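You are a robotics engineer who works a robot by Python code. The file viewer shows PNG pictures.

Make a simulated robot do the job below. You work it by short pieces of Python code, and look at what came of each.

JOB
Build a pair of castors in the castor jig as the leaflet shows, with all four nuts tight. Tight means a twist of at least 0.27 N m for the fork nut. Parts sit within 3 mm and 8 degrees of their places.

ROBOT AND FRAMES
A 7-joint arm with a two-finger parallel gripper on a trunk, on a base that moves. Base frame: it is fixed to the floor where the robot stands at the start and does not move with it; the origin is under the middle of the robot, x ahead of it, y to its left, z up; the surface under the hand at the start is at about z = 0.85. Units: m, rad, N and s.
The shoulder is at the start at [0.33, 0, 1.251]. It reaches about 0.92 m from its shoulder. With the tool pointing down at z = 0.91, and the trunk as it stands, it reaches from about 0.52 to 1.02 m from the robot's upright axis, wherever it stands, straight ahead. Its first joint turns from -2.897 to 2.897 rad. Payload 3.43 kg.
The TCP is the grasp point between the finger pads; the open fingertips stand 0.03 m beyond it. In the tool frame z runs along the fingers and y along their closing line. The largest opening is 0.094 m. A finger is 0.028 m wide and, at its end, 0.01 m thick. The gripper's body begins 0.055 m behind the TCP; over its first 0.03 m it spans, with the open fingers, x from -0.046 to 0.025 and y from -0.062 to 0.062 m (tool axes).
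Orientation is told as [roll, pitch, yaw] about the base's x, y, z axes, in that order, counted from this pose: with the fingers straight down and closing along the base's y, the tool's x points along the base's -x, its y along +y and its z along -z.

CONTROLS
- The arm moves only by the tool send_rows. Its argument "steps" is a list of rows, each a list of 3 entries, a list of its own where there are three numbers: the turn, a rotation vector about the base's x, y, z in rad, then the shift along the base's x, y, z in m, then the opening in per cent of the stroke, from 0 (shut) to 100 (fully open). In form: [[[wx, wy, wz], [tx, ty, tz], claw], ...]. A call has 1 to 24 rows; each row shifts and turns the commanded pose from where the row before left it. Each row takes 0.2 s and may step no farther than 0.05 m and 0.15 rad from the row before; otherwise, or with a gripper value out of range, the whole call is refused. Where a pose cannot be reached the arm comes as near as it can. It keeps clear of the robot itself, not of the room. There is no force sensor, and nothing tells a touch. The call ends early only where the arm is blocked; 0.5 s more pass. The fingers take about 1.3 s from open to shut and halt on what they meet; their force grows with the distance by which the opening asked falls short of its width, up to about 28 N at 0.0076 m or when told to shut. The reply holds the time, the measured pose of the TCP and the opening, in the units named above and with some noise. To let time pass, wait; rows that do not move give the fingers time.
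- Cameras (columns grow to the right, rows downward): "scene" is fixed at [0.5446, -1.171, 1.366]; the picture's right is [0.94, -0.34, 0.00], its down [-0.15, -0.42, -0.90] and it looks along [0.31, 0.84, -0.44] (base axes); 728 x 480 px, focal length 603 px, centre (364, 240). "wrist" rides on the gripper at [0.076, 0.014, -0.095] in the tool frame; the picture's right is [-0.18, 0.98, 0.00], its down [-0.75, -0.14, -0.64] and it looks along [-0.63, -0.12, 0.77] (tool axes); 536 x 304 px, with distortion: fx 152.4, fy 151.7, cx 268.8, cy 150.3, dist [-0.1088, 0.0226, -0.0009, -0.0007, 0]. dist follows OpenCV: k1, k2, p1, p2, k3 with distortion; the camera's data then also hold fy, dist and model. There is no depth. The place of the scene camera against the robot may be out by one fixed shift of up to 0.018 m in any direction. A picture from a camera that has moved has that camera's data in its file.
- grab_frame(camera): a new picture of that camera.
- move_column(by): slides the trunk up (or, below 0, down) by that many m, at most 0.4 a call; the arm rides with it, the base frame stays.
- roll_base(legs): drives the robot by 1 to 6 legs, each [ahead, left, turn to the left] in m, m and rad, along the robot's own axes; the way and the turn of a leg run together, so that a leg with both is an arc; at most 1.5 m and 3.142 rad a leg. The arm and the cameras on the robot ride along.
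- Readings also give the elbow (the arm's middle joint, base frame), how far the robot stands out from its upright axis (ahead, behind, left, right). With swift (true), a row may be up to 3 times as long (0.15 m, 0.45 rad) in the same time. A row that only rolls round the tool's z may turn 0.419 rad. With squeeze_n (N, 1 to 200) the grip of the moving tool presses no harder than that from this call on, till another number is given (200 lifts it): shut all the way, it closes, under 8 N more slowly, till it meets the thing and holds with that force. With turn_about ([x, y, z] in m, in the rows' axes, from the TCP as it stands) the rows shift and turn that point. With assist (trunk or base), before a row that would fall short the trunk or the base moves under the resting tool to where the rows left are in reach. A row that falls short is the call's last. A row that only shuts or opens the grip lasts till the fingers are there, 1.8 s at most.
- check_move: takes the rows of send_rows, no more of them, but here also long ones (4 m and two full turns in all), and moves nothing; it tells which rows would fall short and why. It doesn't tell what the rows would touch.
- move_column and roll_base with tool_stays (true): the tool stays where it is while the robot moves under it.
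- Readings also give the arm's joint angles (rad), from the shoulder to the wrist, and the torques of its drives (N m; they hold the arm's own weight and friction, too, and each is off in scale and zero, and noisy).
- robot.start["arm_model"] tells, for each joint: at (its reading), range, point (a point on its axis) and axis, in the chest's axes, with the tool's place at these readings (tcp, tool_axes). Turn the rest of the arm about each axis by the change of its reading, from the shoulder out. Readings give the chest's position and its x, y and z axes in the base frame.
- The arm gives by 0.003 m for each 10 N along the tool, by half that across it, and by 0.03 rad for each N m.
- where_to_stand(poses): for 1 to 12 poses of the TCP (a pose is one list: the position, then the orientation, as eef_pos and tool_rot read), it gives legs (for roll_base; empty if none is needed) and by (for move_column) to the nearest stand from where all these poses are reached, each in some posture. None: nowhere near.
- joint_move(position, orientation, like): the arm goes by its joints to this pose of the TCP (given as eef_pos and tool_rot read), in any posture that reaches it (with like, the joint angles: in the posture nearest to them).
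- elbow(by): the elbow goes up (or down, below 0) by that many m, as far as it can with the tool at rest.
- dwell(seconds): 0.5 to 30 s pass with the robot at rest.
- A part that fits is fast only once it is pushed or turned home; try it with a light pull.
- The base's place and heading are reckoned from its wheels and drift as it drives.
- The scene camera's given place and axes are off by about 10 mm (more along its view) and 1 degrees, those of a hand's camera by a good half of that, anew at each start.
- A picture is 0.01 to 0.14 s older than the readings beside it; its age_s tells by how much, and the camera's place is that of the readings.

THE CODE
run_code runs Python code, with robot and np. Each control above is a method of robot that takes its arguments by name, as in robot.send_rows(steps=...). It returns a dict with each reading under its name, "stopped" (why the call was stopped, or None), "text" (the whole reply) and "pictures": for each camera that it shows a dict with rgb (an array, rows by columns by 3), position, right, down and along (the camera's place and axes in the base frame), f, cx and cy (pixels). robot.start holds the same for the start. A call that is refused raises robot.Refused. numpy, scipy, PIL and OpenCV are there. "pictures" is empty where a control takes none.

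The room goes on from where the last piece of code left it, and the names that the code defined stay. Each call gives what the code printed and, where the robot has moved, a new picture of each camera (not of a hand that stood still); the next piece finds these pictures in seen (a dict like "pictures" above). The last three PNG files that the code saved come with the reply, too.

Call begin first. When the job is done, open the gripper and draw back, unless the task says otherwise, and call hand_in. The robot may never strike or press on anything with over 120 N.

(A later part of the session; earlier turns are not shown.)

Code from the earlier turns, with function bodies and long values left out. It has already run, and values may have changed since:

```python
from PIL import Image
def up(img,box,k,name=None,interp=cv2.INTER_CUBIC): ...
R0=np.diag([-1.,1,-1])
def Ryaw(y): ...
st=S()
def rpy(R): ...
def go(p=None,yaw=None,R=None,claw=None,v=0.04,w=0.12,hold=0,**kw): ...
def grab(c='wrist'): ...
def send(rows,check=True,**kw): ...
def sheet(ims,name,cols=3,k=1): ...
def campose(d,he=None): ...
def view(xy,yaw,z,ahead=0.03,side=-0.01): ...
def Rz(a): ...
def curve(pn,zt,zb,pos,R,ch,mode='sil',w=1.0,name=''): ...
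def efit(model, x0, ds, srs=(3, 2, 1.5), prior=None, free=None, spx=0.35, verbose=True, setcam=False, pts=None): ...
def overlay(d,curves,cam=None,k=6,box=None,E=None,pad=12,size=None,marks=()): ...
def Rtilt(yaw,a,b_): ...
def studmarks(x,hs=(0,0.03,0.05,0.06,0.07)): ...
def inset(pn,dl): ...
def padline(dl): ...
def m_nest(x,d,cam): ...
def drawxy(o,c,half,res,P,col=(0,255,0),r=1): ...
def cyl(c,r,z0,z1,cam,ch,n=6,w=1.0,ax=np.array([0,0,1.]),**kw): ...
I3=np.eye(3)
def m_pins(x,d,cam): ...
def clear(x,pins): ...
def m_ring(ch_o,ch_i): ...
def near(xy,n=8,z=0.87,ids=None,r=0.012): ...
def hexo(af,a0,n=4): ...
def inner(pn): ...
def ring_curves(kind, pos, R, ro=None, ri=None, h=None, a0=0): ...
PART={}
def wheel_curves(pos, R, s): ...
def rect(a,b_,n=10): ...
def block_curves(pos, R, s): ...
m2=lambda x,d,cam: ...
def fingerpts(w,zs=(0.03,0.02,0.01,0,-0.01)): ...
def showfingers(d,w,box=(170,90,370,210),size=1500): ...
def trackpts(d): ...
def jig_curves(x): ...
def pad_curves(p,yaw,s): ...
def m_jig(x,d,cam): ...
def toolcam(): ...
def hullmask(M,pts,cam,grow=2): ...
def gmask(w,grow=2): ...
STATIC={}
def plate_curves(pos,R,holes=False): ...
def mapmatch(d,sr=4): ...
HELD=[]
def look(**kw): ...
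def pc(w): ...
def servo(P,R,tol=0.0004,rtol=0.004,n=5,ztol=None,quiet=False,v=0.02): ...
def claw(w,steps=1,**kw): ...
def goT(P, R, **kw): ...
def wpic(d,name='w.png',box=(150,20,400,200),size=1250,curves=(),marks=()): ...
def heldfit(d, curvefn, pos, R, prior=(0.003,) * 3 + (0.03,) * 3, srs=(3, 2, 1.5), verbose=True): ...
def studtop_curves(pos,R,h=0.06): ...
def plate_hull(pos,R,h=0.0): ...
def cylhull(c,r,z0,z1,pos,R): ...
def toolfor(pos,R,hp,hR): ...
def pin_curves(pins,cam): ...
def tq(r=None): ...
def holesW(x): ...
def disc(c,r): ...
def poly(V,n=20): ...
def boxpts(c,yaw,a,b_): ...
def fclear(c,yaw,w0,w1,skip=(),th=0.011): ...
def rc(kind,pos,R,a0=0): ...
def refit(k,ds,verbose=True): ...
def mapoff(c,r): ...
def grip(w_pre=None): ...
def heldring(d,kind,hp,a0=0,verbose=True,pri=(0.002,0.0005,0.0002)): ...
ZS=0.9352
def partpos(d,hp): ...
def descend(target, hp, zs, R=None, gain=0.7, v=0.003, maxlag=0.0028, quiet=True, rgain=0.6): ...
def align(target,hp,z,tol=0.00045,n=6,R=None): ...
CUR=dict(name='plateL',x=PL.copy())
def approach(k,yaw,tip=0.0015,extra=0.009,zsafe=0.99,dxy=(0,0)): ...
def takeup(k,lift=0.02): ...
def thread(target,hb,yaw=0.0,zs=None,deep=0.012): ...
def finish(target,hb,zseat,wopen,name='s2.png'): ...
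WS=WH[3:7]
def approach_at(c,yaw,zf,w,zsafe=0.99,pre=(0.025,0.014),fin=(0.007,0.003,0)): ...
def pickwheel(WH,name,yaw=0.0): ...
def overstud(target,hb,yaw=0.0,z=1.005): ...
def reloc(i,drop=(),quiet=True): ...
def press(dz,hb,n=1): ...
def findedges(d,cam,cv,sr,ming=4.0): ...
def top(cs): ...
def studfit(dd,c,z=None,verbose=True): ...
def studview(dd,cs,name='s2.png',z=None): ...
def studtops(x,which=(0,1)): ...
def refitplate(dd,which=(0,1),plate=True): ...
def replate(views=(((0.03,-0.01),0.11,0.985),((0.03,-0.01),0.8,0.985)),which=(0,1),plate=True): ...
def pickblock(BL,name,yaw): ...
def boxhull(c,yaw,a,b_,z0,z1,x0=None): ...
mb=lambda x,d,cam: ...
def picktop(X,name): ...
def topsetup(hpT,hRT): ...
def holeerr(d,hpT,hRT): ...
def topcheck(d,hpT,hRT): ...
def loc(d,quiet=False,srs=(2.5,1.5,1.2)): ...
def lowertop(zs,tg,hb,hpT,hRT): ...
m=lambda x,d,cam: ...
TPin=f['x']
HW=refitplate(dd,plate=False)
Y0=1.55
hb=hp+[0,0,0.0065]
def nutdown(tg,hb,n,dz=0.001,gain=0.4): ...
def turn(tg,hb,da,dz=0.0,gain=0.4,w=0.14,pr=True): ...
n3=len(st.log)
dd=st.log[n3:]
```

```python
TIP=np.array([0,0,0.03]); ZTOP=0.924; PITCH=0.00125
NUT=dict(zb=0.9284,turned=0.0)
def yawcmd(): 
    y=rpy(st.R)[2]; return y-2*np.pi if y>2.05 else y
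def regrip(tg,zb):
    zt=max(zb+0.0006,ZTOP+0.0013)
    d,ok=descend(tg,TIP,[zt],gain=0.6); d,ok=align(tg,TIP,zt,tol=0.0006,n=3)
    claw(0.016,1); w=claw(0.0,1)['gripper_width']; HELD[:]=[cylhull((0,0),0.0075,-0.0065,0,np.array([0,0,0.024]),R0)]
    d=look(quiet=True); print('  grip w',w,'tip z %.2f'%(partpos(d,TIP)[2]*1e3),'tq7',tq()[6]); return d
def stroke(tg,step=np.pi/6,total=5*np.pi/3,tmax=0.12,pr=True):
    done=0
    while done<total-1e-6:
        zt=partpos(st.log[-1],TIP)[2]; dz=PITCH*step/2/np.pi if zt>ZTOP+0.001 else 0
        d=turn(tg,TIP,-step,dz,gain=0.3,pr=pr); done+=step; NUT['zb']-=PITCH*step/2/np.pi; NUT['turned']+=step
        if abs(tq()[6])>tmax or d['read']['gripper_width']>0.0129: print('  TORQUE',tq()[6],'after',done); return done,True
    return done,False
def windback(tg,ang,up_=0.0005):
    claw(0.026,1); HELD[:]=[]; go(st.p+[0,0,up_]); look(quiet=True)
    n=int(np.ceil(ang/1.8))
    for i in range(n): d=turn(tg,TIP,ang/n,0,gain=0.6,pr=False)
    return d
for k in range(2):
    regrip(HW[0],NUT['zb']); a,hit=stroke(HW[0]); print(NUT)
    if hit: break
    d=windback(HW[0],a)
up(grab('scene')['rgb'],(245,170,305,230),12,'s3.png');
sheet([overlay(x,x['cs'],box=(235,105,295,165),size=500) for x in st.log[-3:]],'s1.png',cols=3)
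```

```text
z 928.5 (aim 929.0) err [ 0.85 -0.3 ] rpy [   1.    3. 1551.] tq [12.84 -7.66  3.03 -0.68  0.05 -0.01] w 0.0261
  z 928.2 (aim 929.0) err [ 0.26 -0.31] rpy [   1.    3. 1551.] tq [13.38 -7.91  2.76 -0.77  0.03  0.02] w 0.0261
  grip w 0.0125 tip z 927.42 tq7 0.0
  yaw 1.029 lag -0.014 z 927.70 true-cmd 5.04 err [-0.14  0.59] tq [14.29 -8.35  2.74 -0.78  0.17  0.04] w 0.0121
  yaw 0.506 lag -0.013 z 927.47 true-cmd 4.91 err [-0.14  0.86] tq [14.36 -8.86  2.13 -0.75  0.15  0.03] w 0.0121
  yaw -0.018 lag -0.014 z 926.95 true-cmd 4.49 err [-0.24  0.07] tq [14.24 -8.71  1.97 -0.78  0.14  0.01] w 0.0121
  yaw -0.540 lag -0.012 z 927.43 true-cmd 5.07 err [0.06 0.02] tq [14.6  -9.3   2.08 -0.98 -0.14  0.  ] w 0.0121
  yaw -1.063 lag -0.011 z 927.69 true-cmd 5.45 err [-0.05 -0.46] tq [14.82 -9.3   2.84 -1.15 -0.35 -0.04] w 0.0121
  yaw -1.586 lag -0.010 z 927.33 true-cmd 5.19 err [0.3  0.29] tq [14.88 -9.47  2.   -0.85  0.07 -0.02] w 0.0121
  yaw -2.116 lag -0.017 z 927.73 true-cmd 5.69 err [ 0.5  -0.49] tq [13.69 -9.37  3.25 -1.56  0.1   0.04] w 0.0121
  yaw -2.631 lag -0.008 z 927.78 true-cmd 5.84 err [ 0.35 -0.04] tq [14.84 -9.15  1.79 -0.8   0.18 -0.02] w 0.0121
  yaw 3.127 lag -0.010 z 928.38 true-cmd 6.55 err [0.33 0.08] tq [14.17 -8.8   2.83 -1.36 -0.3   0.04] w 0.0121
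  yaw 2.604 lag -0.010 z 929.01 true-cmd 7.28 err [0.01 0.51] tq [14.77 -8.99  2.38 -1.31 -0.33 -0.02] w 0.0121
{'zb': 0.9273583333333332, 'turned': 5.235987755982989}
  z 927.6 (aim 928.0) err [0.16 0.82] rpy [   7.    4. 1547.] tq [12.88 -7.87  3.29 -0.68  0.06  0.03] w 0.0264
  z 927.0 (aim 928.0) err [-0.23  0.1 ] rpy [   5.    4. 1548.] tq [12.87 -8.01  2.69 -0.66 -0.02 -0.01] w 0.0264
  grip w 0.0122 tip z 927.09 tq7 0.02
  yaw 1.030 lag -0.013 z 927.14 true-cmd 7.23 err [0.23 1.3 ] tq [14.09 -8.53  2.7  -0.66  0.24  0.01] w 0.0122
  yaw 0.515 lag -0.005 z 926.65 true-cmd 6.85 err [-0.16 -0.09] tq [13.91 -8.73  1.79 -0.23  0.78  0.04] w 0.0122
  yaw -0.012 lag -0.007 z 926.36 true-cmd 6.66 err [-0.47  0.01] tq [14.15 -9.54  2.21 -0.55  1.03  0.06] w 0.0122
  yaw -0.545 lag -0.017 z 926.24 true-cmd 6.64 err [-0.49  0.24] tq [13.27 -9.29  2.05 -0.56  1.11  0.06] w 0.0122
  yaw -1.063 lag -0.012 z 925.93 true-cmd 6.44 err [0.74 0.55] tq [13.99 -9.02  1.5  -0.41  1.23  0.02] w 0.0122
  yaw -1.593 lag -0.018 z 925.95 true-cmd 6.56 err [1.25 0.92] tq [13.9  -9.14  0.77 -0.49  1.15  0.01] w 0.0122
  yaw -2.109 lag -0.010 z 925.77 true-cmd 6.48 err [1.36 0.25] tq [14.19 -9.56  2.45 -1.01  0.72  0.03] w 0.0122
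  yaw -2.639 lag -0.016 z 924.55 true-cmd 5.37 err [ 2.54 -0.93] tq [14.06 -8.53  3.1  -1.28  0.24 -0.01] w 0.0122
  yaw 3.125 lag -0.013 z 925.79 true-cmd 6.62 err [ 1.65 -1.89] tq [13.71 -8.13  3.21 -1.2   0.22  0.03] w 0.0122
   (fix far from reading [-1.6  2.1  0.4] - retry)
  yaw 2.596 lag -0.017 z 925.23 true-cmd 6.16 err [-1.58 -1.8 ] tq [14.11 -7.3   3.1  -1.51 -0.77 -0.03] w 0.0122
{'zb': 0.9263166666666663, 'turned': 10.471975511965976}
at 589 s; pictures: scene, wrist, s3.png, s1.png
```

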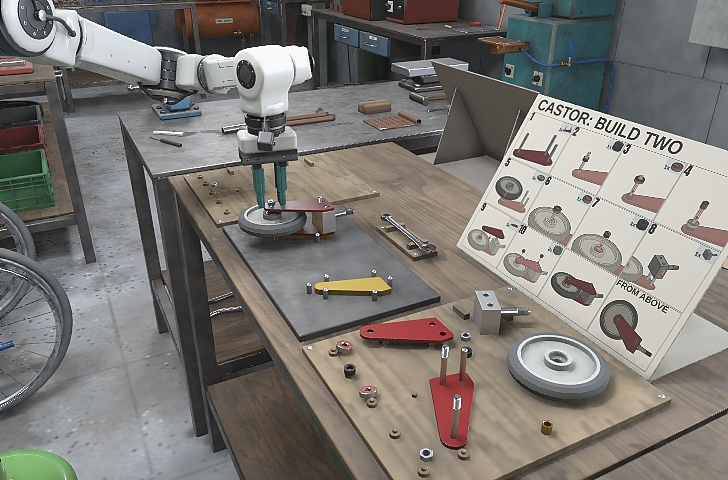

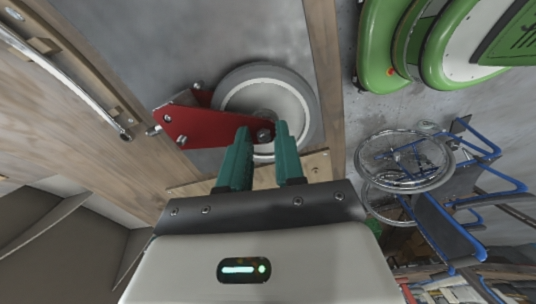

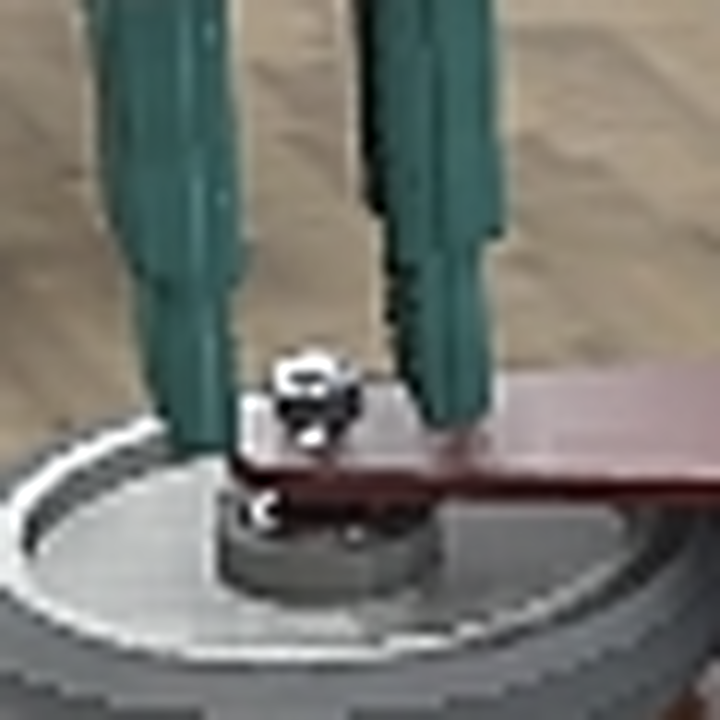

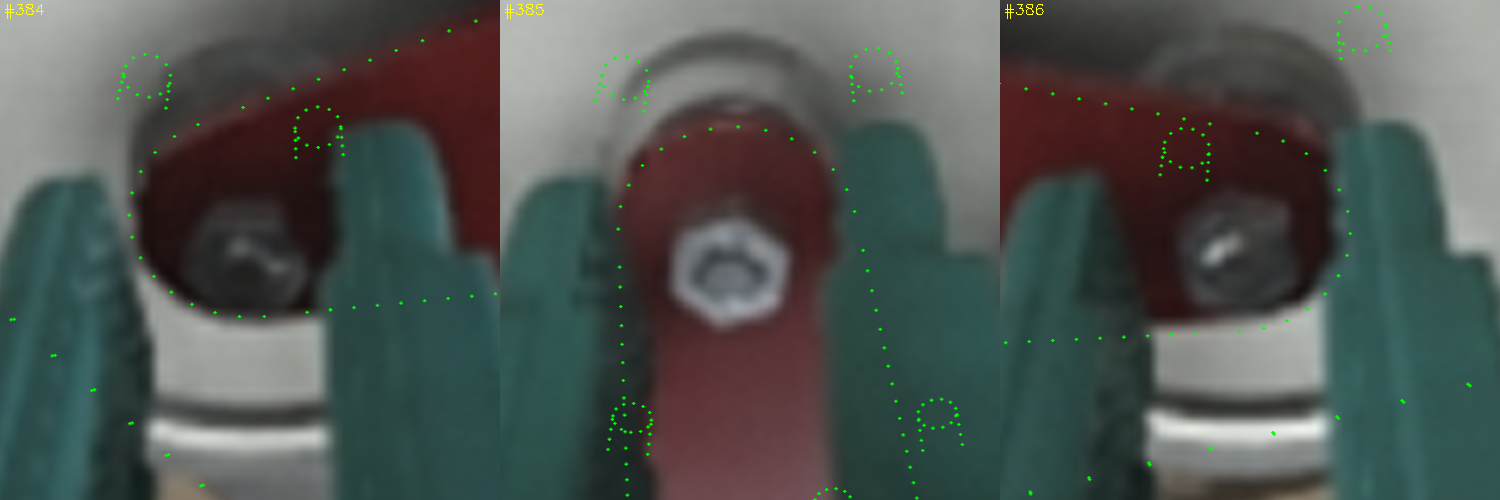

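```python
def survey(views=(((0.03,-0.01),1.3,0.985),((0.03,-0.01),0.11,0.985),((0.075,-0.03),0.11,0.985),((0.07,-0.025),-1.4,0.985),((0.05,-0.02),-3.0,0.985)),tag='L'):
    global TPin
    STATIC.pop('topin'+tag,None)
    go([st.p[0],st.p[1],0.985],v=0.012); go(claw=100); dd=[]
    for o,y,z in views: dd.append(loc(view(CUR['x'][:2]+o,y,z,ahead=0.02),quiet=True))
    m=lambda x,d,cam:top(plate_curves(x[:3],Rtilt(*x[3:6])))
    f=efit(m,TPin,dd,free=(0.0004,0.00015),srs=(4,3,2,1.5)); TPin=f['x']; STATIC['topin'+tag]=m(TPin,None,None)
    mw=lambda x,d,cam:[dict(c,mk='wm') for c in wheel_curves(x[:3],Rtilt(0,x[3],x[4]),WS)[:1]]
    for d in dd:
        d['wm']=d['mask2'].copy(); hullmask(d['wm'],plate_hull(TPin[:3],Rz(TPin[3])),campose(d))
    f=efit(mw,np.r_[TPin[:2],0.911,0,0],dd)
    sheet([overlay(d,m(TPin,d,None)+mw(f['x'],d,None),size=520,pad=15) for d in dd],'s1.png',cols=3)
    return dd
print(TPin*1e3)
dd=survey()
up(grab('scene')['rgb'],(235,160,365,260),8,'s3.png');
```

```text
[ 739.6514 -169.6673  923.5018  118.6916    0.3404  -10.7332]
n 447 med|r| 0.13 x [ 738.78 -170.15  923.77  128.08   -0.8    -8.75] sd [0.09 0.08 0.2  0.82 4.6  3.04]
n 211 med|r| 0.10 x [ 738.37 -170.74  911.18    1.32    3.29] sd [0.07 0.06 0.11 3.82 3.96]
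at 603 s; pictures: scene, wrist, s1.png, s3.png
```

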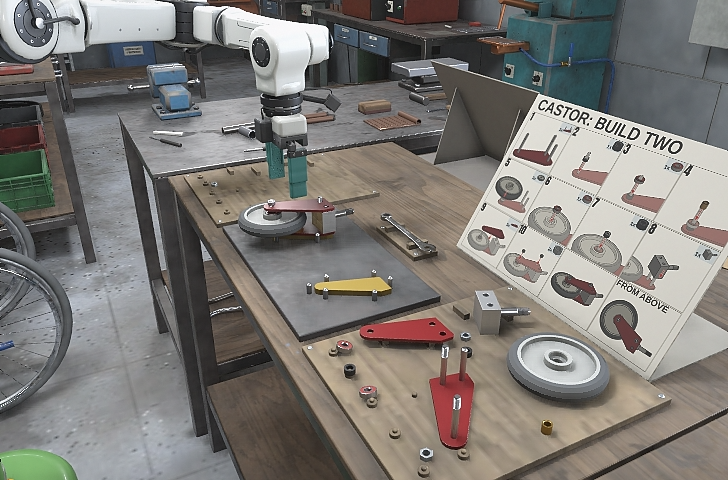

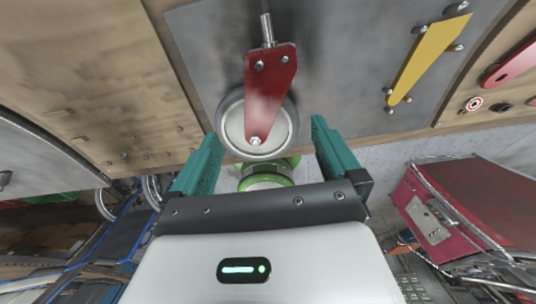

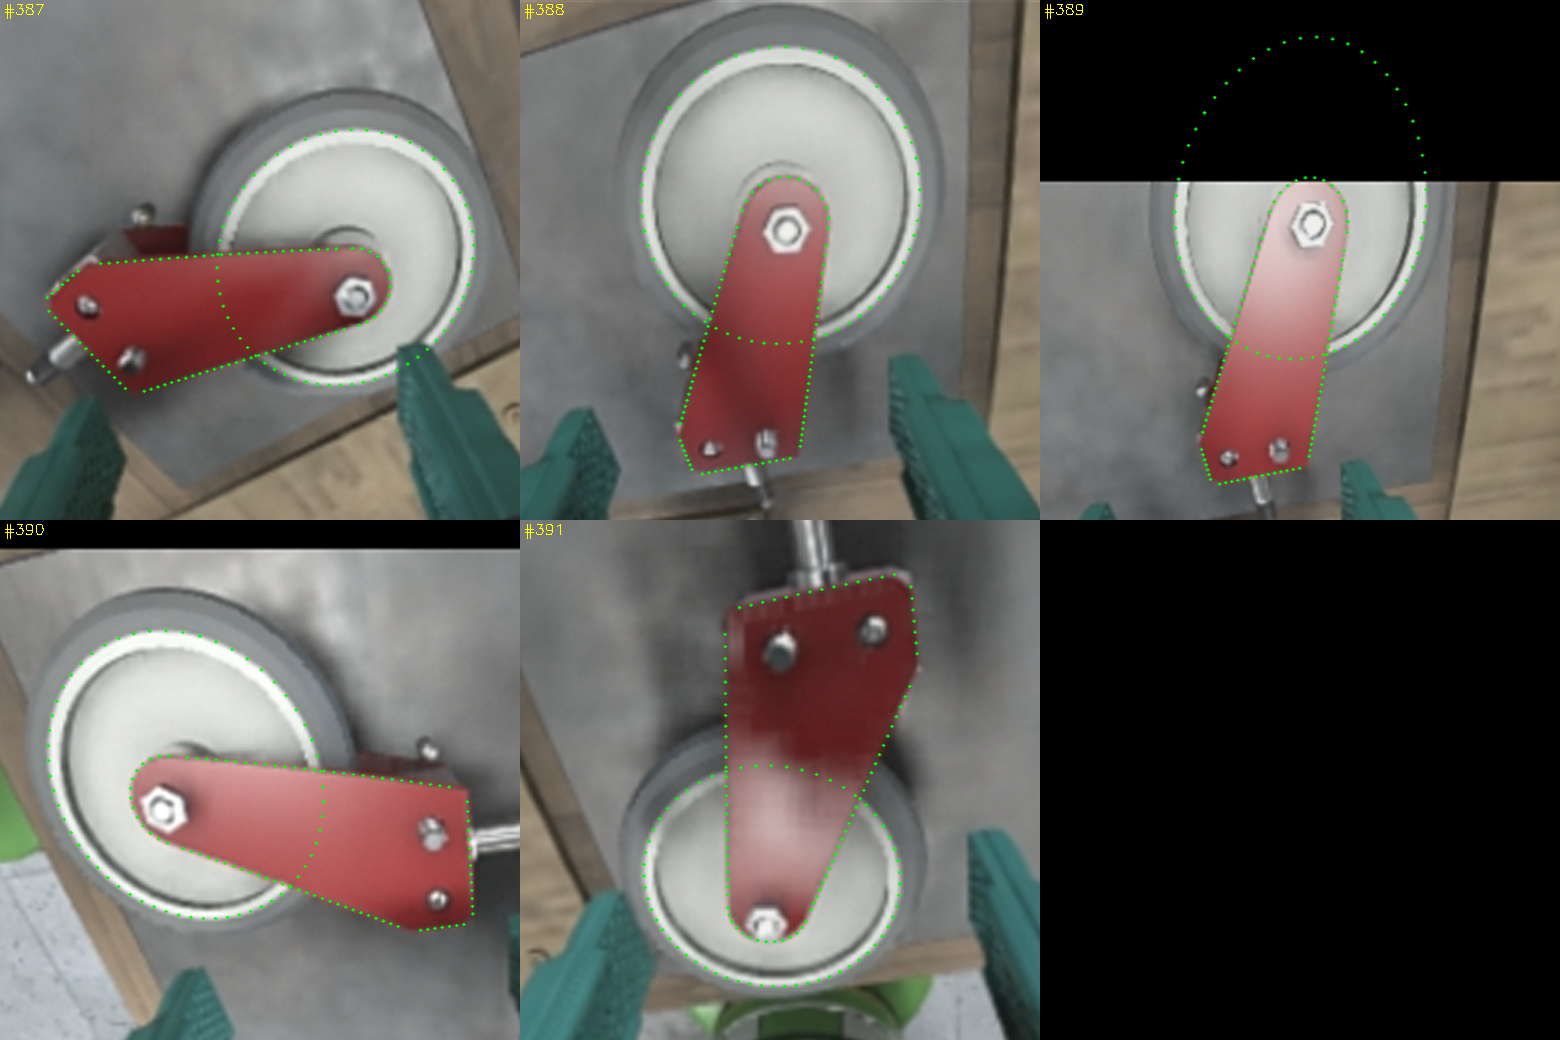

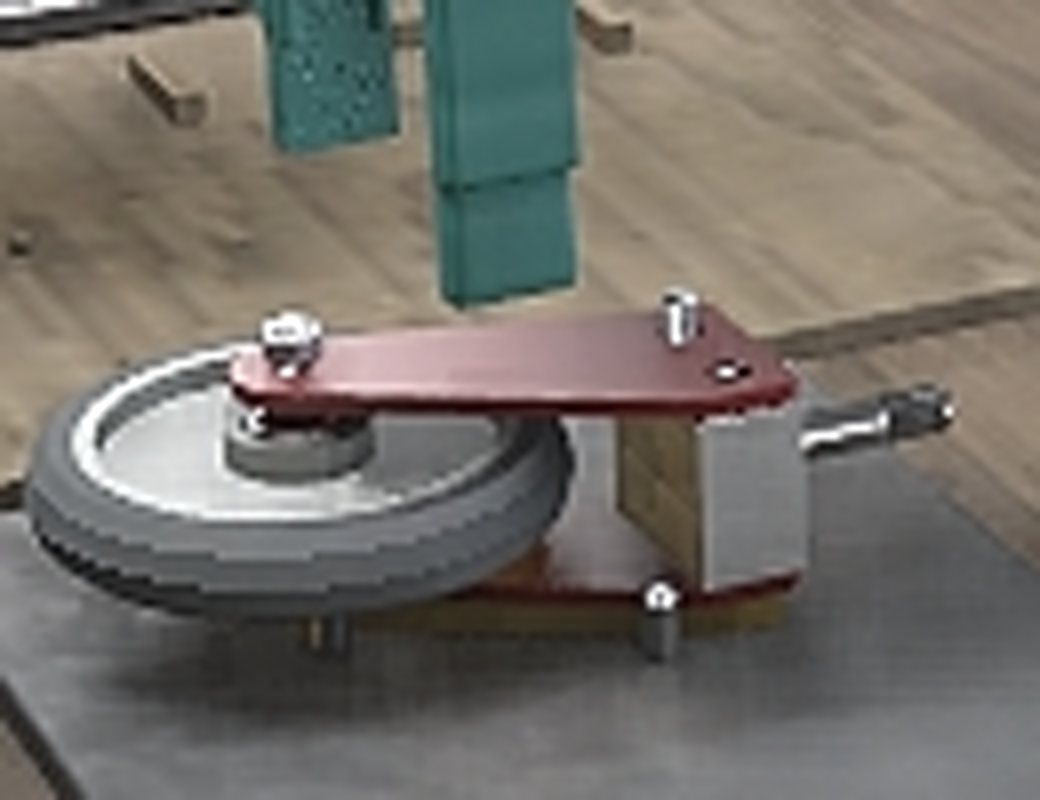

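```python
def nutfit(dd,c,zt,a0=None,name='s2.png',verbose=True):
    best=None
    for a in ([a0] if a0 is not None else np.arange(4)*np.pi/12):
        m=lambda x,d,cam:[dict(curve(hexo(2*x[4],x[3]),0,0,x[:3],I3,'L','top'),mk='mask2')]
        f=efit(m,[c[0],c[1],zt,a,0.0066],dd,srs=(2,1.5,1,1),prior=[0.002,0.002,0.003,0.3,0.0002],verbose=False)
        r=np.concatenate(f['r']); sc=np.mean(np.minimum(np.abs(r),0.6))
        if best is None or sc<best[0]: best=(sc,f['x'],f['sd'])
    x=best[1]
    if verbose: print('nut xy',(x[:2]*1e3).round(2),'top z %.2f'%(x[2]*1e3),'flat angle %.3f'%(x[3]%(np.pi/3)),'score %.2f'%best[0],'sd',(best[2]*1e3).round(2))
    if name: sheet([overlay(d,m(x,d,None),size=300,pad=6) for d in dd],name,cols=5)
    return x
x=nutfit(dd,HW[0],0.933); print('expected flat angle',(1.55+np.pi/2)%(np.pi/3),'expected top',NUT['zb']+0.0065)
```

```text
nut xy [ 738.57 -170.19] top z 933.17 flat angle 1.026 score 0.23 sd [ 0.06  0.06  0.17 23.73  0.04]
expected flat angle 1.0264012244017011 expected top 0.9328166666666663
at 603 s; pictures: s2.png
```

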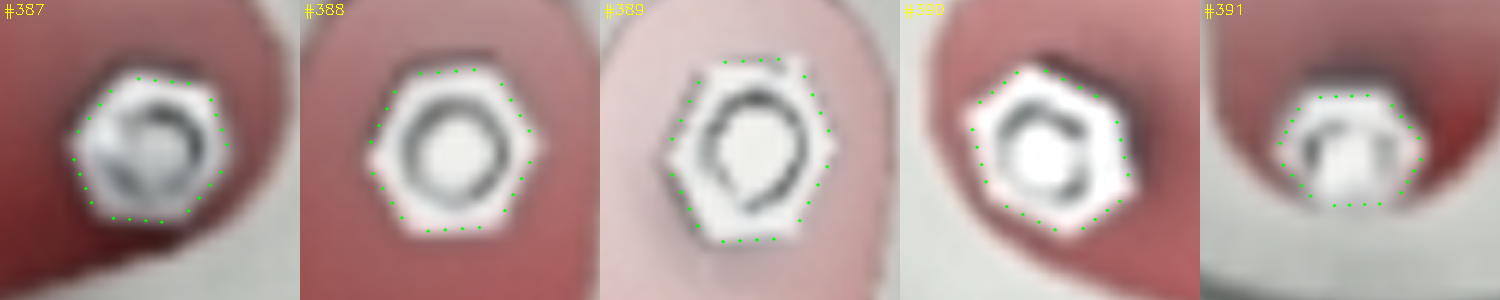

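```python
STATIC.pop('topinL',None)
SA=x[:2].copy(); NUT['zb']=x[2]-0.0065
def tonut(c,yaw,zt):
    if abs(yawcmd()-yaw)>3: go(yaw=(yawcmd()+yaw)/2)
    goT([c[0],c[1],st.p[2]+st.log[-1]['off'][2]],Ryaw(yaw),claw=pc(0.026)); d=look(quiet=True)
    return descend(c,TIP,[zt+0.015,zt+0.005],R=Ryaw(yaw),gain=0.85,v=0.006,rgain=0.8)
def regrip(tg,zb,sq=12,pre=0.001):
    zt=max(zb+0.0008,ZTOP+0.0018)
    d,ok=descend(tg,TIP,[zt],gain=0.6); d,ok=align(tg,TIP,zt,tol=0.0006,n=4)
    claw(0.017,1); w=claw(0.0,1,squeeze_n=sq)['gripper_width']; HELD[:]=[cylhull((0,0),0.0075,-0.0065,0,np.array([0,0,0.024]),R0)]
    if pre: go(st.p+[0,0,-pre],hold=1)
    d=look(quiet=True); print('  grip w',w,'tip z %.2f'%(partpos(d,TIP)[2]*1e3),'tq',tq()[1:]); NUT['w']=d['read']['gripper_width']; return d
def stroke(tg,step=np.pi/6,total=5*np.pi/3,tmax=0.12,pr=True,dw=0.0006):
    done=0
    while done<total-1e-6:
        zt=partpos(st.log[-1],TIP)[2]; dz=PITCH*step/2/np.pi if zt>ZTOP+0.001 else 0
        d=turn(tg,TIP,-step,dz,gain=0.0,pr=pr); done+=step; NUT['zb']-=PITCH*step/2/np.pi; NUT['turned']+=step
        if abs(tq()[6])>tmax or d['read']['gripper_width']>NUT['w']+dw: print('  TORQUE',tq()[6],'after',done); return done,True
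    return done,False
def windback(tg,ang,up_=0.002):
    go(st.p+[0,0,0.0008]); claw(0.026,1); HELD[:]=[]; go(st.p+[0,0,up_]); look(quiet=True)
    n=int(np.ceil(ang/1.8))
    for i in range(n): d=turn(tg,TIP,ang/n,0,gain=0.6,pr=False)
    return d
tonut(SA,1.55,0.9275)
for k in range(2):
    regrip(SA,NUT['zb']); a,hit=stroke(SA); print(NUT)
    if hit: break
    d=windback(SA,a)
up(grab('scene')['rgb'],(245,170,305,230),12,'s3.png');
```

```text
z 944.9 (aim 942.5) err [0.32 0.5 ] rpy [   3.   -0. 1552.] tq [13.52 -7.98  2.07 -0.68  0.07  0.03] w 0.0256
  z 932.4 (aim 932.5) err [0.03 0.4 ] rpy [   4.   -1. 1551.] tq [13.31 -8.07  2.22 -0.66 -0.02 -0.03] w 0.0256
  z 926.8 (aim 927.5) err [-0.13 -1.19] rpy [   2.   -2. 1551.] tq [13.17 -7.92  2.88 -0.71  0.05  0.02] w 0.0256
  z 927.4 (aim 927.5) err [-0.39 -0.42] rpy [   3.   -1. 1550.] tq [13.87 -8.07  2.42 -0.77 -0.07  0.05] w 0.0256
  grip w 0.0125 tip z 927.35 tq [13.22 -7.02  2.33 -0.54  0.02 -0.02]
  yaw 1.028 lag -0.020 z 927.22 true-cmd 9.31 err [-0.92 -1.09] tq [13.64 -6.89  0.34  0.24  0.22  0.  ] w 0.0124
  yaw 0.517 lag -0.007 z 927.00 true-cmd 9.20 err [-0.04  0.37] tq [13.4  -6.92  1.18 -0.47  0.12  0.02] w 0.0124
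  yaw -0.011 lag -0.012 z 926.25 true-cmd 8.55 err [-0.34  1.55] tq [14.46 -8.24  0.39 -0.18  0.25  0.01] w 0.0124
  yaw -0.542 lag -0.019 z 926.57 true-cmd 8.98 err [0.53 1.03] tq [13.36 -7.11  1.39 -0.69  0.36  0.04] w 0.0124
  yaw -1.068 lag -0.022 z 926.97 true-cmd 9.48 err [0.8  0.26] tq [13.77 -7.13  1.06 -0.48  0.13 -0.04] w 0.0124
  yaw -1.585 lag -0.014 z 927.25 true-cmd 9.86 err [0.69 0.49] tq [13.68 -7.36  2.41 -0.96 -0.05  0.04] w 0.0124
  yaw -2.109 lag -0.015 z 926.47 true-cmd 9.19 err [-0.95  0.15] tq [13.58 -7.84  1.87 -1.03  0.5   0.02] w 0.0124
  yaw -2.632 lag -0.014 z 926.45 true-cmd 9.27 err [0.36 0.54] tq [12.8  -6.82  2.04 -0.86 -0.21  0.03] w 0.0124
  yaw 3.126 lag -0.016 z 924.81 true-cmd 7.73 err [ 2.26 -0.32] tq [13.59 -6.61  2.08 -0.87 -0.04 -0.01] w 0.0124
  yaw 2.599 lag -0.019 z 926.14 true-cmd 9.07 err [-1.23  1.15] tq [14.49 -7.88  1.3  -0.44 -0.1   0.03] w 0.0124
{'zb': np.float64(0.9256307766835442), 'turned': 15.707963267948958, 'w': 0.0124}
  z 928.4 (aim 926.4) err [-0.11 -0.11] rpy [   0.    0. 1549.] tq [13.28 -7.99  2.9  -0.76  0.    0.02] w 0.0252
  z 926.5 (aim 926.4) err [-0.49  0.05] rpy [   1.    2. 1550.] tq [12.88 -7.74  3.17 -0.67  0.09  0.  ] w 0.0252
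  grip w 0.0126 tip z 926.10 tq [12.22 -6.33  3.35 -1.16 -0.2  -0.05]
  yaw 1.030 lag -0.018 z 926.45 true-cmd 10.60 err [0.44 0.87] tq [13.24 -6.86  1.93 -0.49  0.17 -0.01] w 0.0125
  yaw 0.515 lag -0.009 z 925.42 true-cmd 9.67 err [-1.12  1.02] tq [12.28 -5.77  2.91 -0.83  0.21  0.  ] w 0.0125
  yaw -0.018 lag -0.018 z 925.49 true-cmd 9.84 err [-0.83  0.96] tq [13.14 -6.46  2.3  -0.9  -0.23  0.04] w 0.0125
  yaw -0.541 lag -0.018 z 925.43 true-cmd 9.89 err [-1.33  1.31] tq [13.5  -7.69  2.47 -0.9   0.41  0.02] w 0.0125
  yaw -1.070 lag -0.023 z 925.42 true-cmd 9.98 err [-0.63  1.94] tq [13.86 -7.84  1.49 -0.8   0.22 -0.04] w 0.0125
  yaw -1.594 lag -0.024 z 925.62 true-cmd 10.29 err [0.03 1.22] tq [13.1  -7.99  2.04 -1.02  0.5   0.05] w 0.0125
  yaw -2.112 lag -0.018 z 925.61 true-cmd 10.38 err [-0.2   0.36] tq [14.15 -7.95  2.93 -1.2  -0.01  0.06] w 0.0125
  yaw -2.637 lag -0.019 z 925.08 true-cmd 9.95 err [-0.4   0.29] tq [13.61 -8.29  1.13 -0.5   0.11  0.04] w 0.0139
  TORQUE 0.04 after 4.1887902047863905
{'zb': np.float64(0.9247974433502107), 'turned': 19.896753472735345, 'w': 0.0125}
at 653 s; pictures: scene, wrist, s3.png
```

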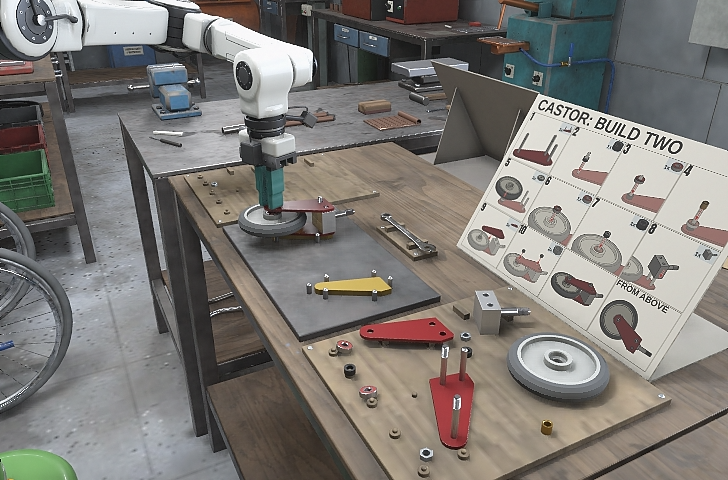

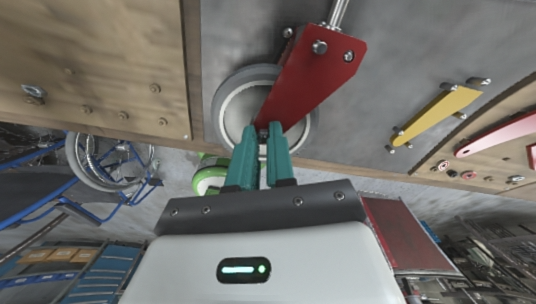

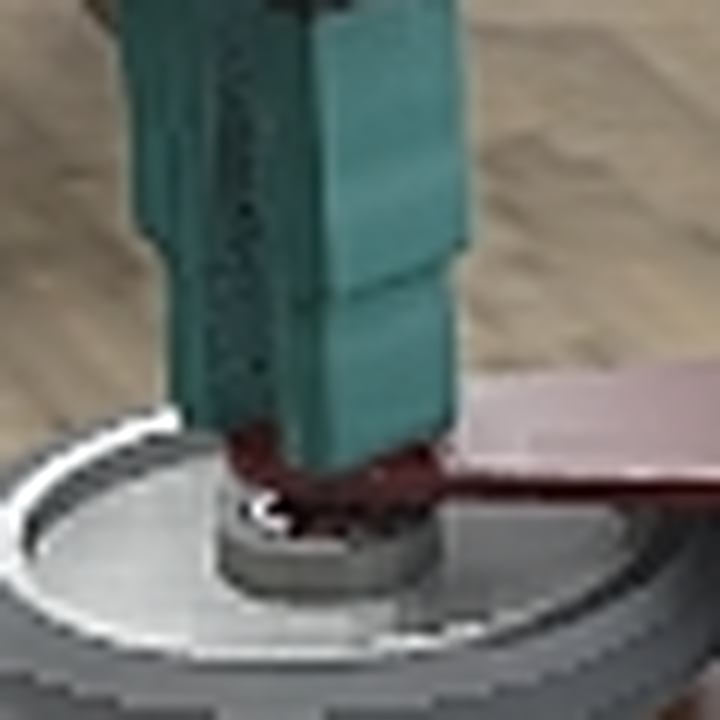

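```python
def nutlook(c,zt,yaws=(-3.0,-1.4,0.11,1.3),z=0.975):
    go(st.p+[0,0,0.0008]); claw(0.03,1); HELD[:]=[]
    go(st.p+[0,0,z-st.log[-1]['P'][2]],v=0.012); go(claw=pc(0.06)); dd=[]
    if yawcmd()>-1: yaws=yaws[::-1]
    for y in yaws:
        cs,sn=np.cos(y),np.sin(y); goT([c[0]+0.05*cs+0.012*sn,c[1]+0.05*sn-0.012*cs,z],Ryaw(y),hold=2); dd.append(look(quiet=True))
    return nutfit(dd,c,zt),dd
x,dd=nutlook(SA,0.931); print('fingers were at',(-2.637+np.pi/2)%(np.pi/3))
up(grab('scene')['rgb'],(245,170,305,230),12,'s3.png');
```

```text
nut xy [ 738.86 -169.28] top z 931.32 flat angle 0.375 score 0.20 sd [ 0.05  0.05  0.23 22.48  0.04]
fingers were at 1.0281914291880918
at 667 s; pictures: scene, wrist, s2.png, s3.png
```

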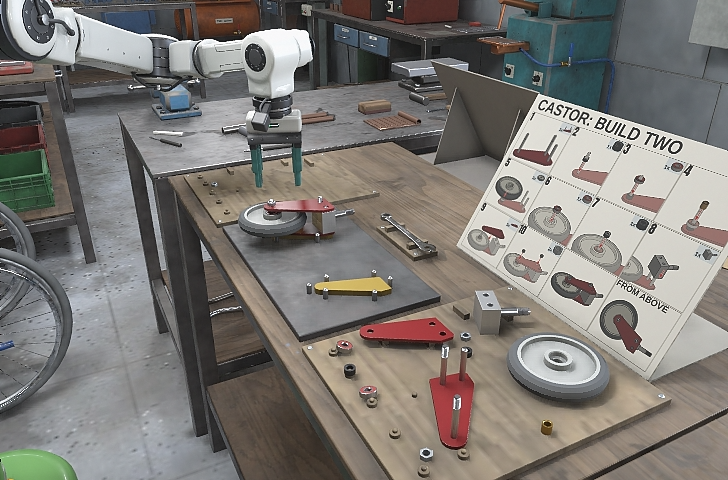

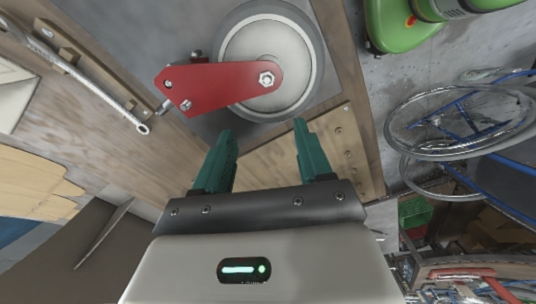

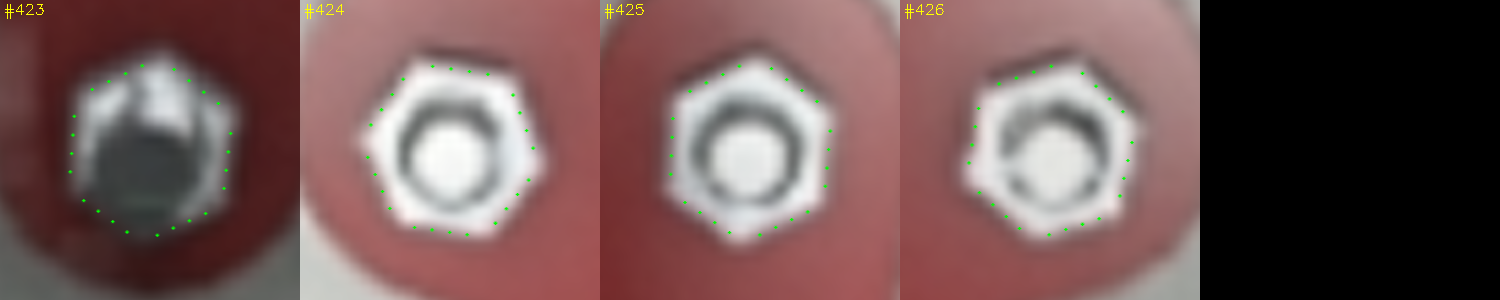

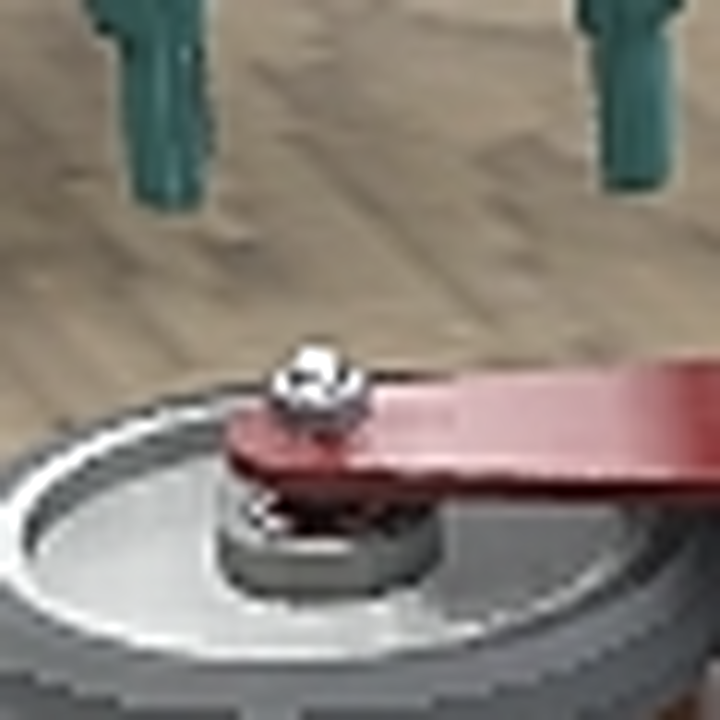

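```python
SA=x[:2].copy(); NUT['zb']=x[2]-0.0065
y0=x[3]%(np.pi/3)-np.pi/2+2*np.pi/3
tonut(SA,y0+0.01,0.926); regrip(SA,NUT['zb'],sq=200)
def creep(n,da=0.05,tmax=0.6,wmax=0.0137):
    out=[]
    for i in range(n):
        r=send([[[0,0,-da],[0,0,0],st.claw]],check=False); t7=r['joint torques'][6]
        out.append((yawcmd(),r['tool_rot'][2],t7,r['gripper_width']))
        print('  cmd %.3f read %.3f tq7 %.2f w %.4f tq %s'%(*out[-1],tq()[1:6]))
        if abs(t7)>tmax or r['gripper_width']>wmax: break
    return np.array(out)
o=creep(16)
```

```text
z 941.4 (aim 941.0) err [ 0.73 -0.2 ] rpy [ -1.   1. 908.] tq [13.02 -7.7   2.01 -0.66  0.1   0.06] w 0.0259
  z 931.2 (aim 931.0) err [-0.89  1.19] rpy [ -0.   1. 909.] tq [13.14 -7.8   2.9  -0.69  0.07  0.04] w 0.0259
  z 927.1 (aim 925.8) err [-1.66  0.23] rpy [ -1.   2. 908.] tq [12.87 -7.58  2.32 -0.68  0.08  0.05] w 0.0259
  z 925.9 (aim 925.8) err [-0.2  -1.24] rpy [  0.   2. 908.] tq [13.08 -7.85  2.57 -0.71  0.06  0.05] w 0.0259
  z 925.4 (aim 925.8) err [ 0.26 -1.31] rpy [ -0.   2. 908.] tq [13.39 -7.9   2.82 -0.72 -0.03  0.  ] w 0.0259
  z 925.1 (aim 925.8) err [ 0.8  -0.39] rpy [ -0.   1. 909.] tq [13.2  -8.02  2.52 -0.73  0.04  0.01] w 0.0259
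  z 925.2 (aim 925.8) err [ 0.44 -0.45] rpy [ -0.   1. 909.] tq [13.69 -8.05  2.83 -0.76 -0.06 -0.02] w 0.0259
  grip w 0.0122 tip z 924.97 tq [13.04 -7.3   2.69 -0.95 -0.49 -0.02]
  cmd 0.881 read 0.870 tq7 0.14 w 0.0122 tq [13.56 -7.49  2.45 -0.72  0.09]
  cmd 0.831 read 0.815 tq7 0.20 w 0.0122 tq [13.64 -7.64  2.04 -0.64  0.14]
  cmd 0.781 read 0.770 tq7 0.24 w 0.0120 tq [13.62 -7.01  3.   -1.01 -0.5 ]
  cmd 0.731 read 0.722 tq7 0.20 w 0.0120 tq [13.47 -6.65  3.06 -1.06 -0.58]
  cmd 0.681 read 0.674 tq7 0.22 w 0.0121 tq [12.89 -6.67  3.67 -1.1  -0.4 ]
  cmd 0.631 read 0.622 tq7 0.24 w 0.0126 tq [12.74 -6.54  3.64 -1.12 -0.26]
  cmd 0.581 read 0.572 tq7 0.25 w 0.0131 tq [13.59 -7.63  2.66 -0.67 -0.08]
  cmd 0.531 read 0.519 tq7 0.24 w 0.0132 tq [13.74 -7.35  2.29 -0.78  0.04]
  cmd 0.481 read 0.473 tq7 0.18 w 0.0133 tq [13.84 -7.65  2.42 -0.68  0.01]
  cmd 0.431 read 0.417 tq7 0.19 w 0.0136 tq [13.32 -7.67  2.71 -0.86  0.48]
  cmd 0.381 read 0.368 tq7 0.20 w 0.0142 tq [13.59 -7.87  2.32 -0.73  0.22]
at 681 s; pictures: scene, wrist
```

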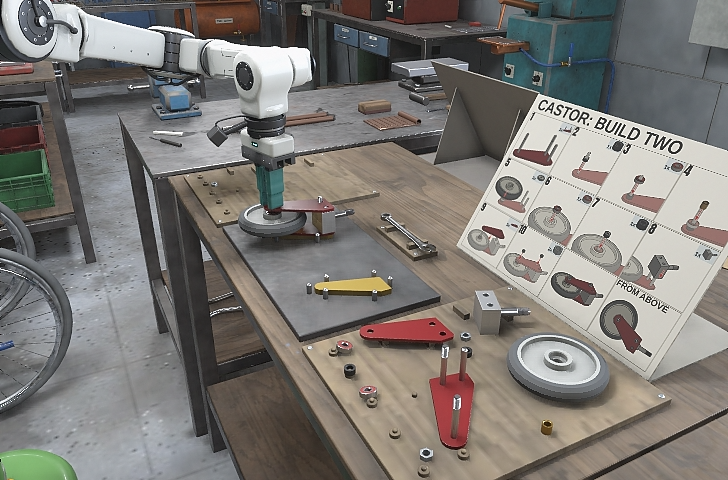

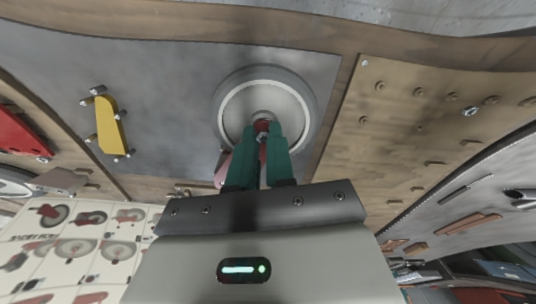

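```python
look(quiet=True)
x,dd=nutlook(SA,0.931,yaws=(-1.4,0.11,1.0)); NUTS={'LA':x}
dd=survey(views=(((0.075,-0.03),0.11,0.985),((0.085,-0.02),1.0,0.985),((0.07,-0.025),-1.4,0.985),((0.05,-0.02),-3.0,0.985)))
sb=studfit(dd,HW[1]); SB=np.median(sb,0); print(SB); studview(dd,[SB],'s3.png')
```

```text
nut xy [ 739.04 -169.05] top z 931.08 flat angle 0.232 score 0.14 sd [ 0.07  0.06  0.3  24.43  0.04]
n 358 med|r| 0.12 x [ 739.29 -169.07  924.08  101.26    4.25   -7.16] sd [0.1  0.09 0.19 0.87 5.34 3.45]
n 173 med|r| 0.13 x [ 738.71 -169.72  911.19    2.41    5.46] sd [0.09 0.06 0.14 3.63 4.14]
   stud in #440 [-0.23 -0.45] n 19
   stud in #441 [-0.6 -1.1] n 20
   stud in #442 [ 0.12 -0.25] n 20
   stud in #443 [-0.05 -0.03] n 18
[ 0.8258 -0.1847]
at 707 s; pictures: scene, wrist, s2.png, s1.png, s3.png
```

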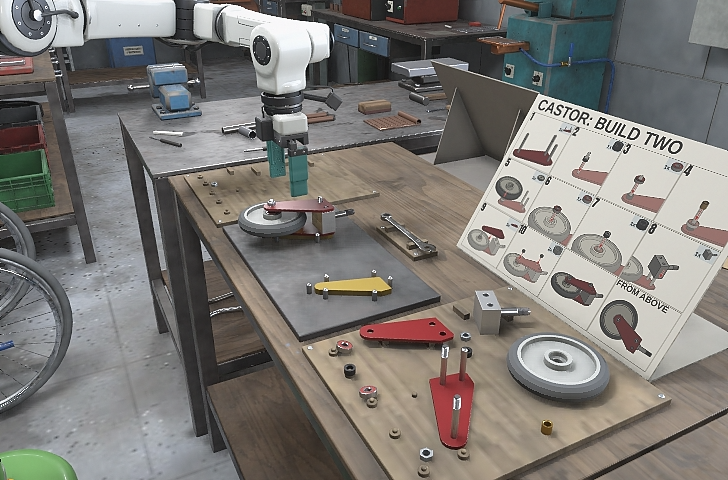

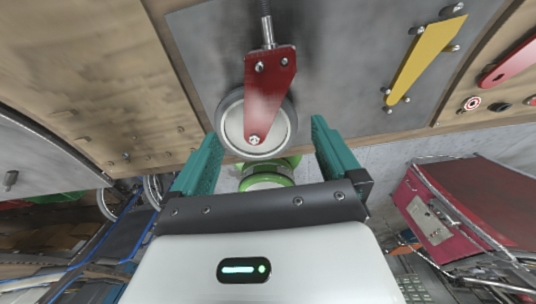

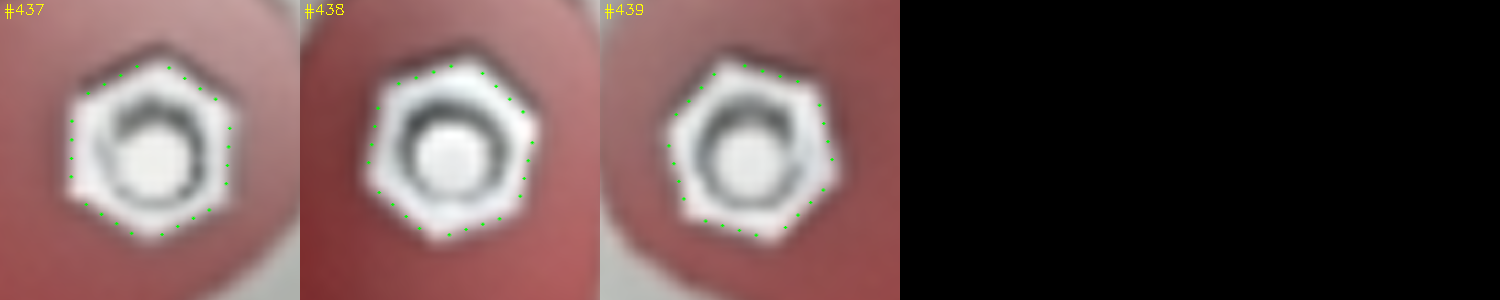

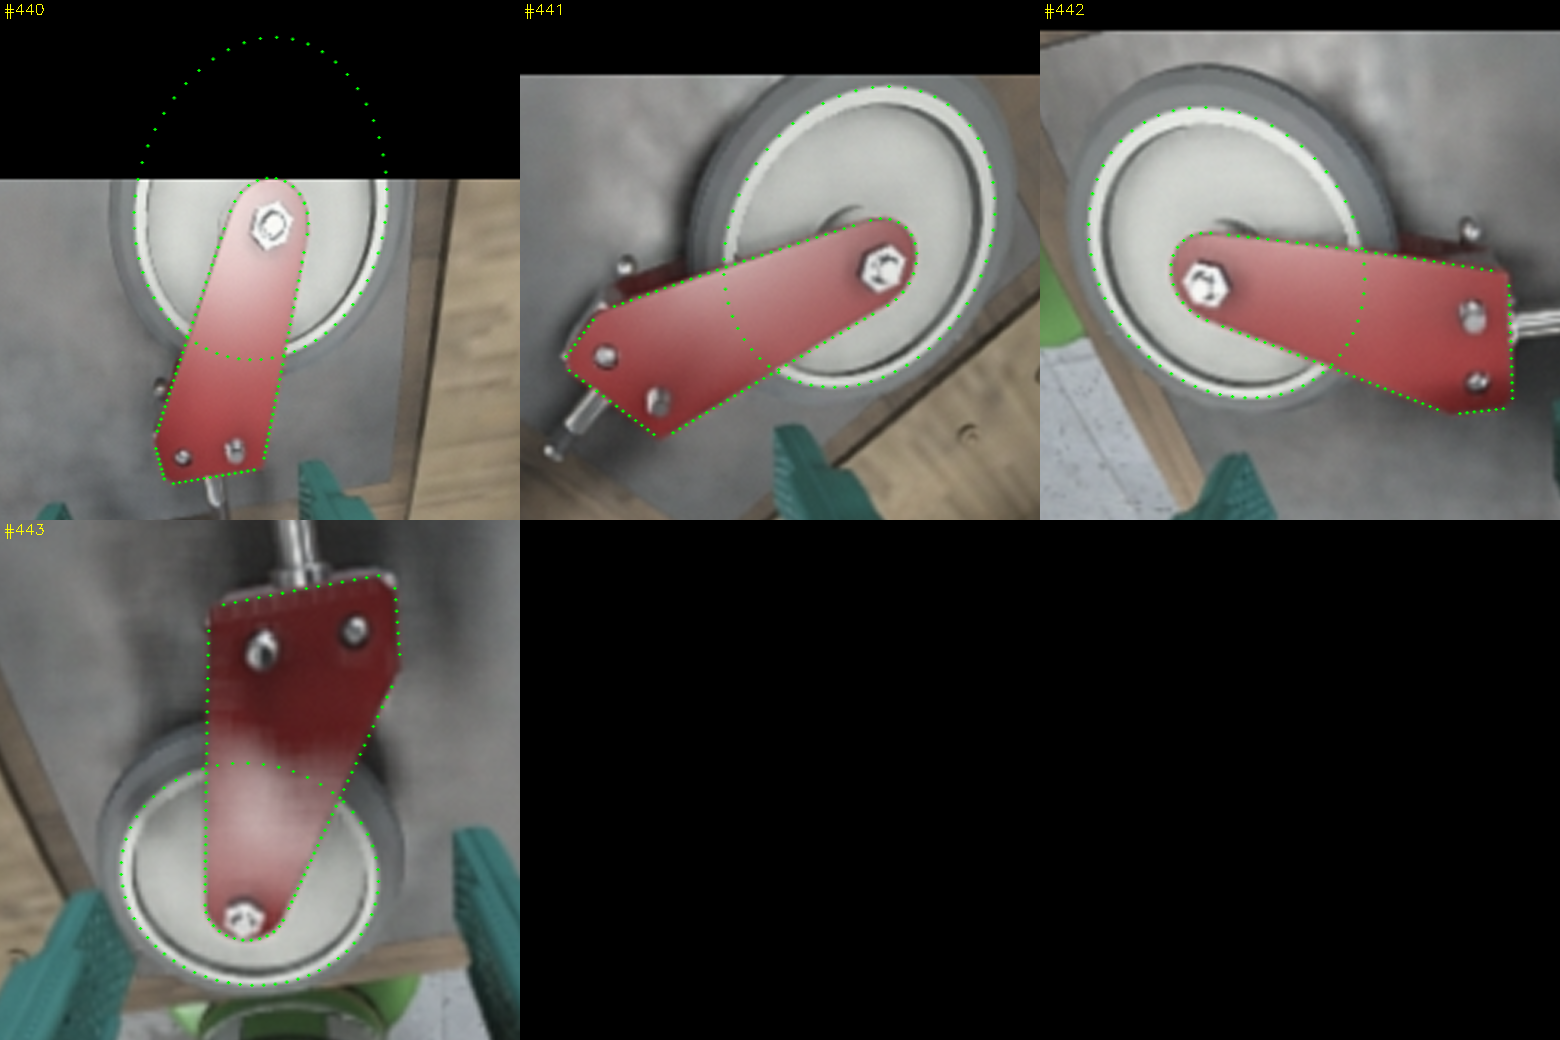

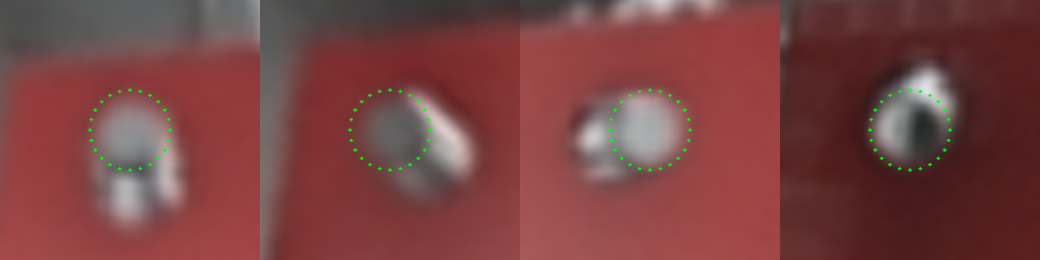

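```python
ZTOP=0.9244
go([0.76,-0.05,0.99],-1.5)
yaw=PART['nut1'][5]-np.pi/6; print(fclear(PART['nut1'],yaw,0.012,0.022,('nut1',)))
d,ok=approach('nut1',yaw,tip=0.0012)
if ok:
    hp,hp2=takeup('nut1')
    hp=np.array([0.3*hp[0]+0.7*hp2[0],0,hp[2]]); hb=hp+[0,0,0.0065]; print(hb)
    d=overstud(SB,hb,yaw=Y0,z=0.995)
    d,ok=descend(SB,hb,[ZS+0.014,ZS+0.007,ZS+0.0035],R=Ryaw(Y0),v=0.005,gain=0.85,rgain=0.8)
    d,ok=align(SB,hb,ZS+0.0025,R=Ryaw(Y0)); print(ok)
    Image.fromarray(overlay(d,d['cs'],box=(210,70,320,180),size=700)).save('w.png')
```

```text
(np.float64(0.0008290676120428335), 'peg4')
  z 917.8 (aim 917.0) err [0.78 0.31] rpy [  -6.    8. -521.] tq [14.45 -8.58  3.14 -0.77 -0.03  0.04] w 0.0213
  z 906.5 (aim 906.0) err [-1.27  1.33] rpy [   5.   -6. -521.] tq [13.97 -8.62  3.27 -0.77  0.03  0.03] w 0.0213
  refit nut1 [673.77 131.28] moved [-0.09  0.07] ang 0.024
  z 900.0 (aim 899.0) err [0.24 2.12] rpy [   4.    3. -523.] tq [13.97 -8.37  2.84 -0.66 -0.12 -0.01] w 0.0213
  z 893.9 (aim 895.0) err [-2.31  0.99] rpy [   3.    2. -522.] tq [13.91 -8.1   3.3  -0.66  0.04  0.  ] w 0.0213
  z 891.8 (aim 892.0) err [ 0.16 -0.05] rpy [   4.    2. -521.] tq [13.57 -8.14  2.99 -0.65  0.02  0.01] w 0.0213
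width 0.0123 expected [-0.0557  0.3542 24.4177]
n 4 med|r| 0.49 x [-0.06 -0.11 -0.    0.99] sd [ 0.99  0.4   0.2  99.92]
held [-0.1183 -0.0147 24.4136] w 0.0123
[-0.0001  0.      0.0309]
#452 true [ 824.73 -183.31  995.65] rpy [ -13.4   15.2 1549.3] | true-cmd [-0.63 -2.61  9.33] [-12.5  -2.9 -25.1] | true-read [-0.37 -0.53  0.51] | pts 3 sd [0.14 0.13 0.23] w 0.0123
  z 949.1 (aim 949.2) err [-2.15  1.24] rpy [   4.   -2. 1551.] tq [15.52 -8.4   2.48 -0.65 -0.04 -0.04] w 0.0123
  z 942.6 (aim 942.2) err [ 0.1  -0.92] rpy [  -2.    1. 1550.] tq [15.98 -8.76  2.32 -0.76 -0.08  0.02] w 0.0123
  z 939.9 (aim 938.7) err [ 0.3  -0.82] rpy [  -2.    1. 1551.] tq [15.41 -8.58  2.43 -0.67  0.08  0.05] w 0.0123
  z 937.6 (aim 937.7) err [0.32 0.36] rpy [  -2.    2. 1551.] tq [15.39 -8.58  2.28 -0.69  0.    0.  ] w 0.0123
  z 936.6 (aim 937.7) err [-0.21  0.49] rpy [  -2.    2. 1551.] tq [15.27 -8.73  2.61 -0.77 -0.01  0.01] w 0.0123
  z 937.8 (aim 937.7) err [-0.04  0.49] rpy [  -3.    2. 1551.] tq [15.85 -8.8   2.44 -0.77 -0.05  0.02] w 0.0123
  z 937.7 (aim 937.7) err [ 0.23 -0.46] rpy [  -1.    2. 1550.] tq [15.11 -8.57  2.66 -0.74  0.03  0.02] w 0.0123
  z 937.8 (aim 937.7) err [ 0.07 -0.4 ] rpy [  -2.    3. 1550.] tq [15.85 -8.87  2.26 -0.8  -0.06  0.04] w 0.0123
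True
at 731 s; pictures: scene, wrist, s1.png, w.png
```

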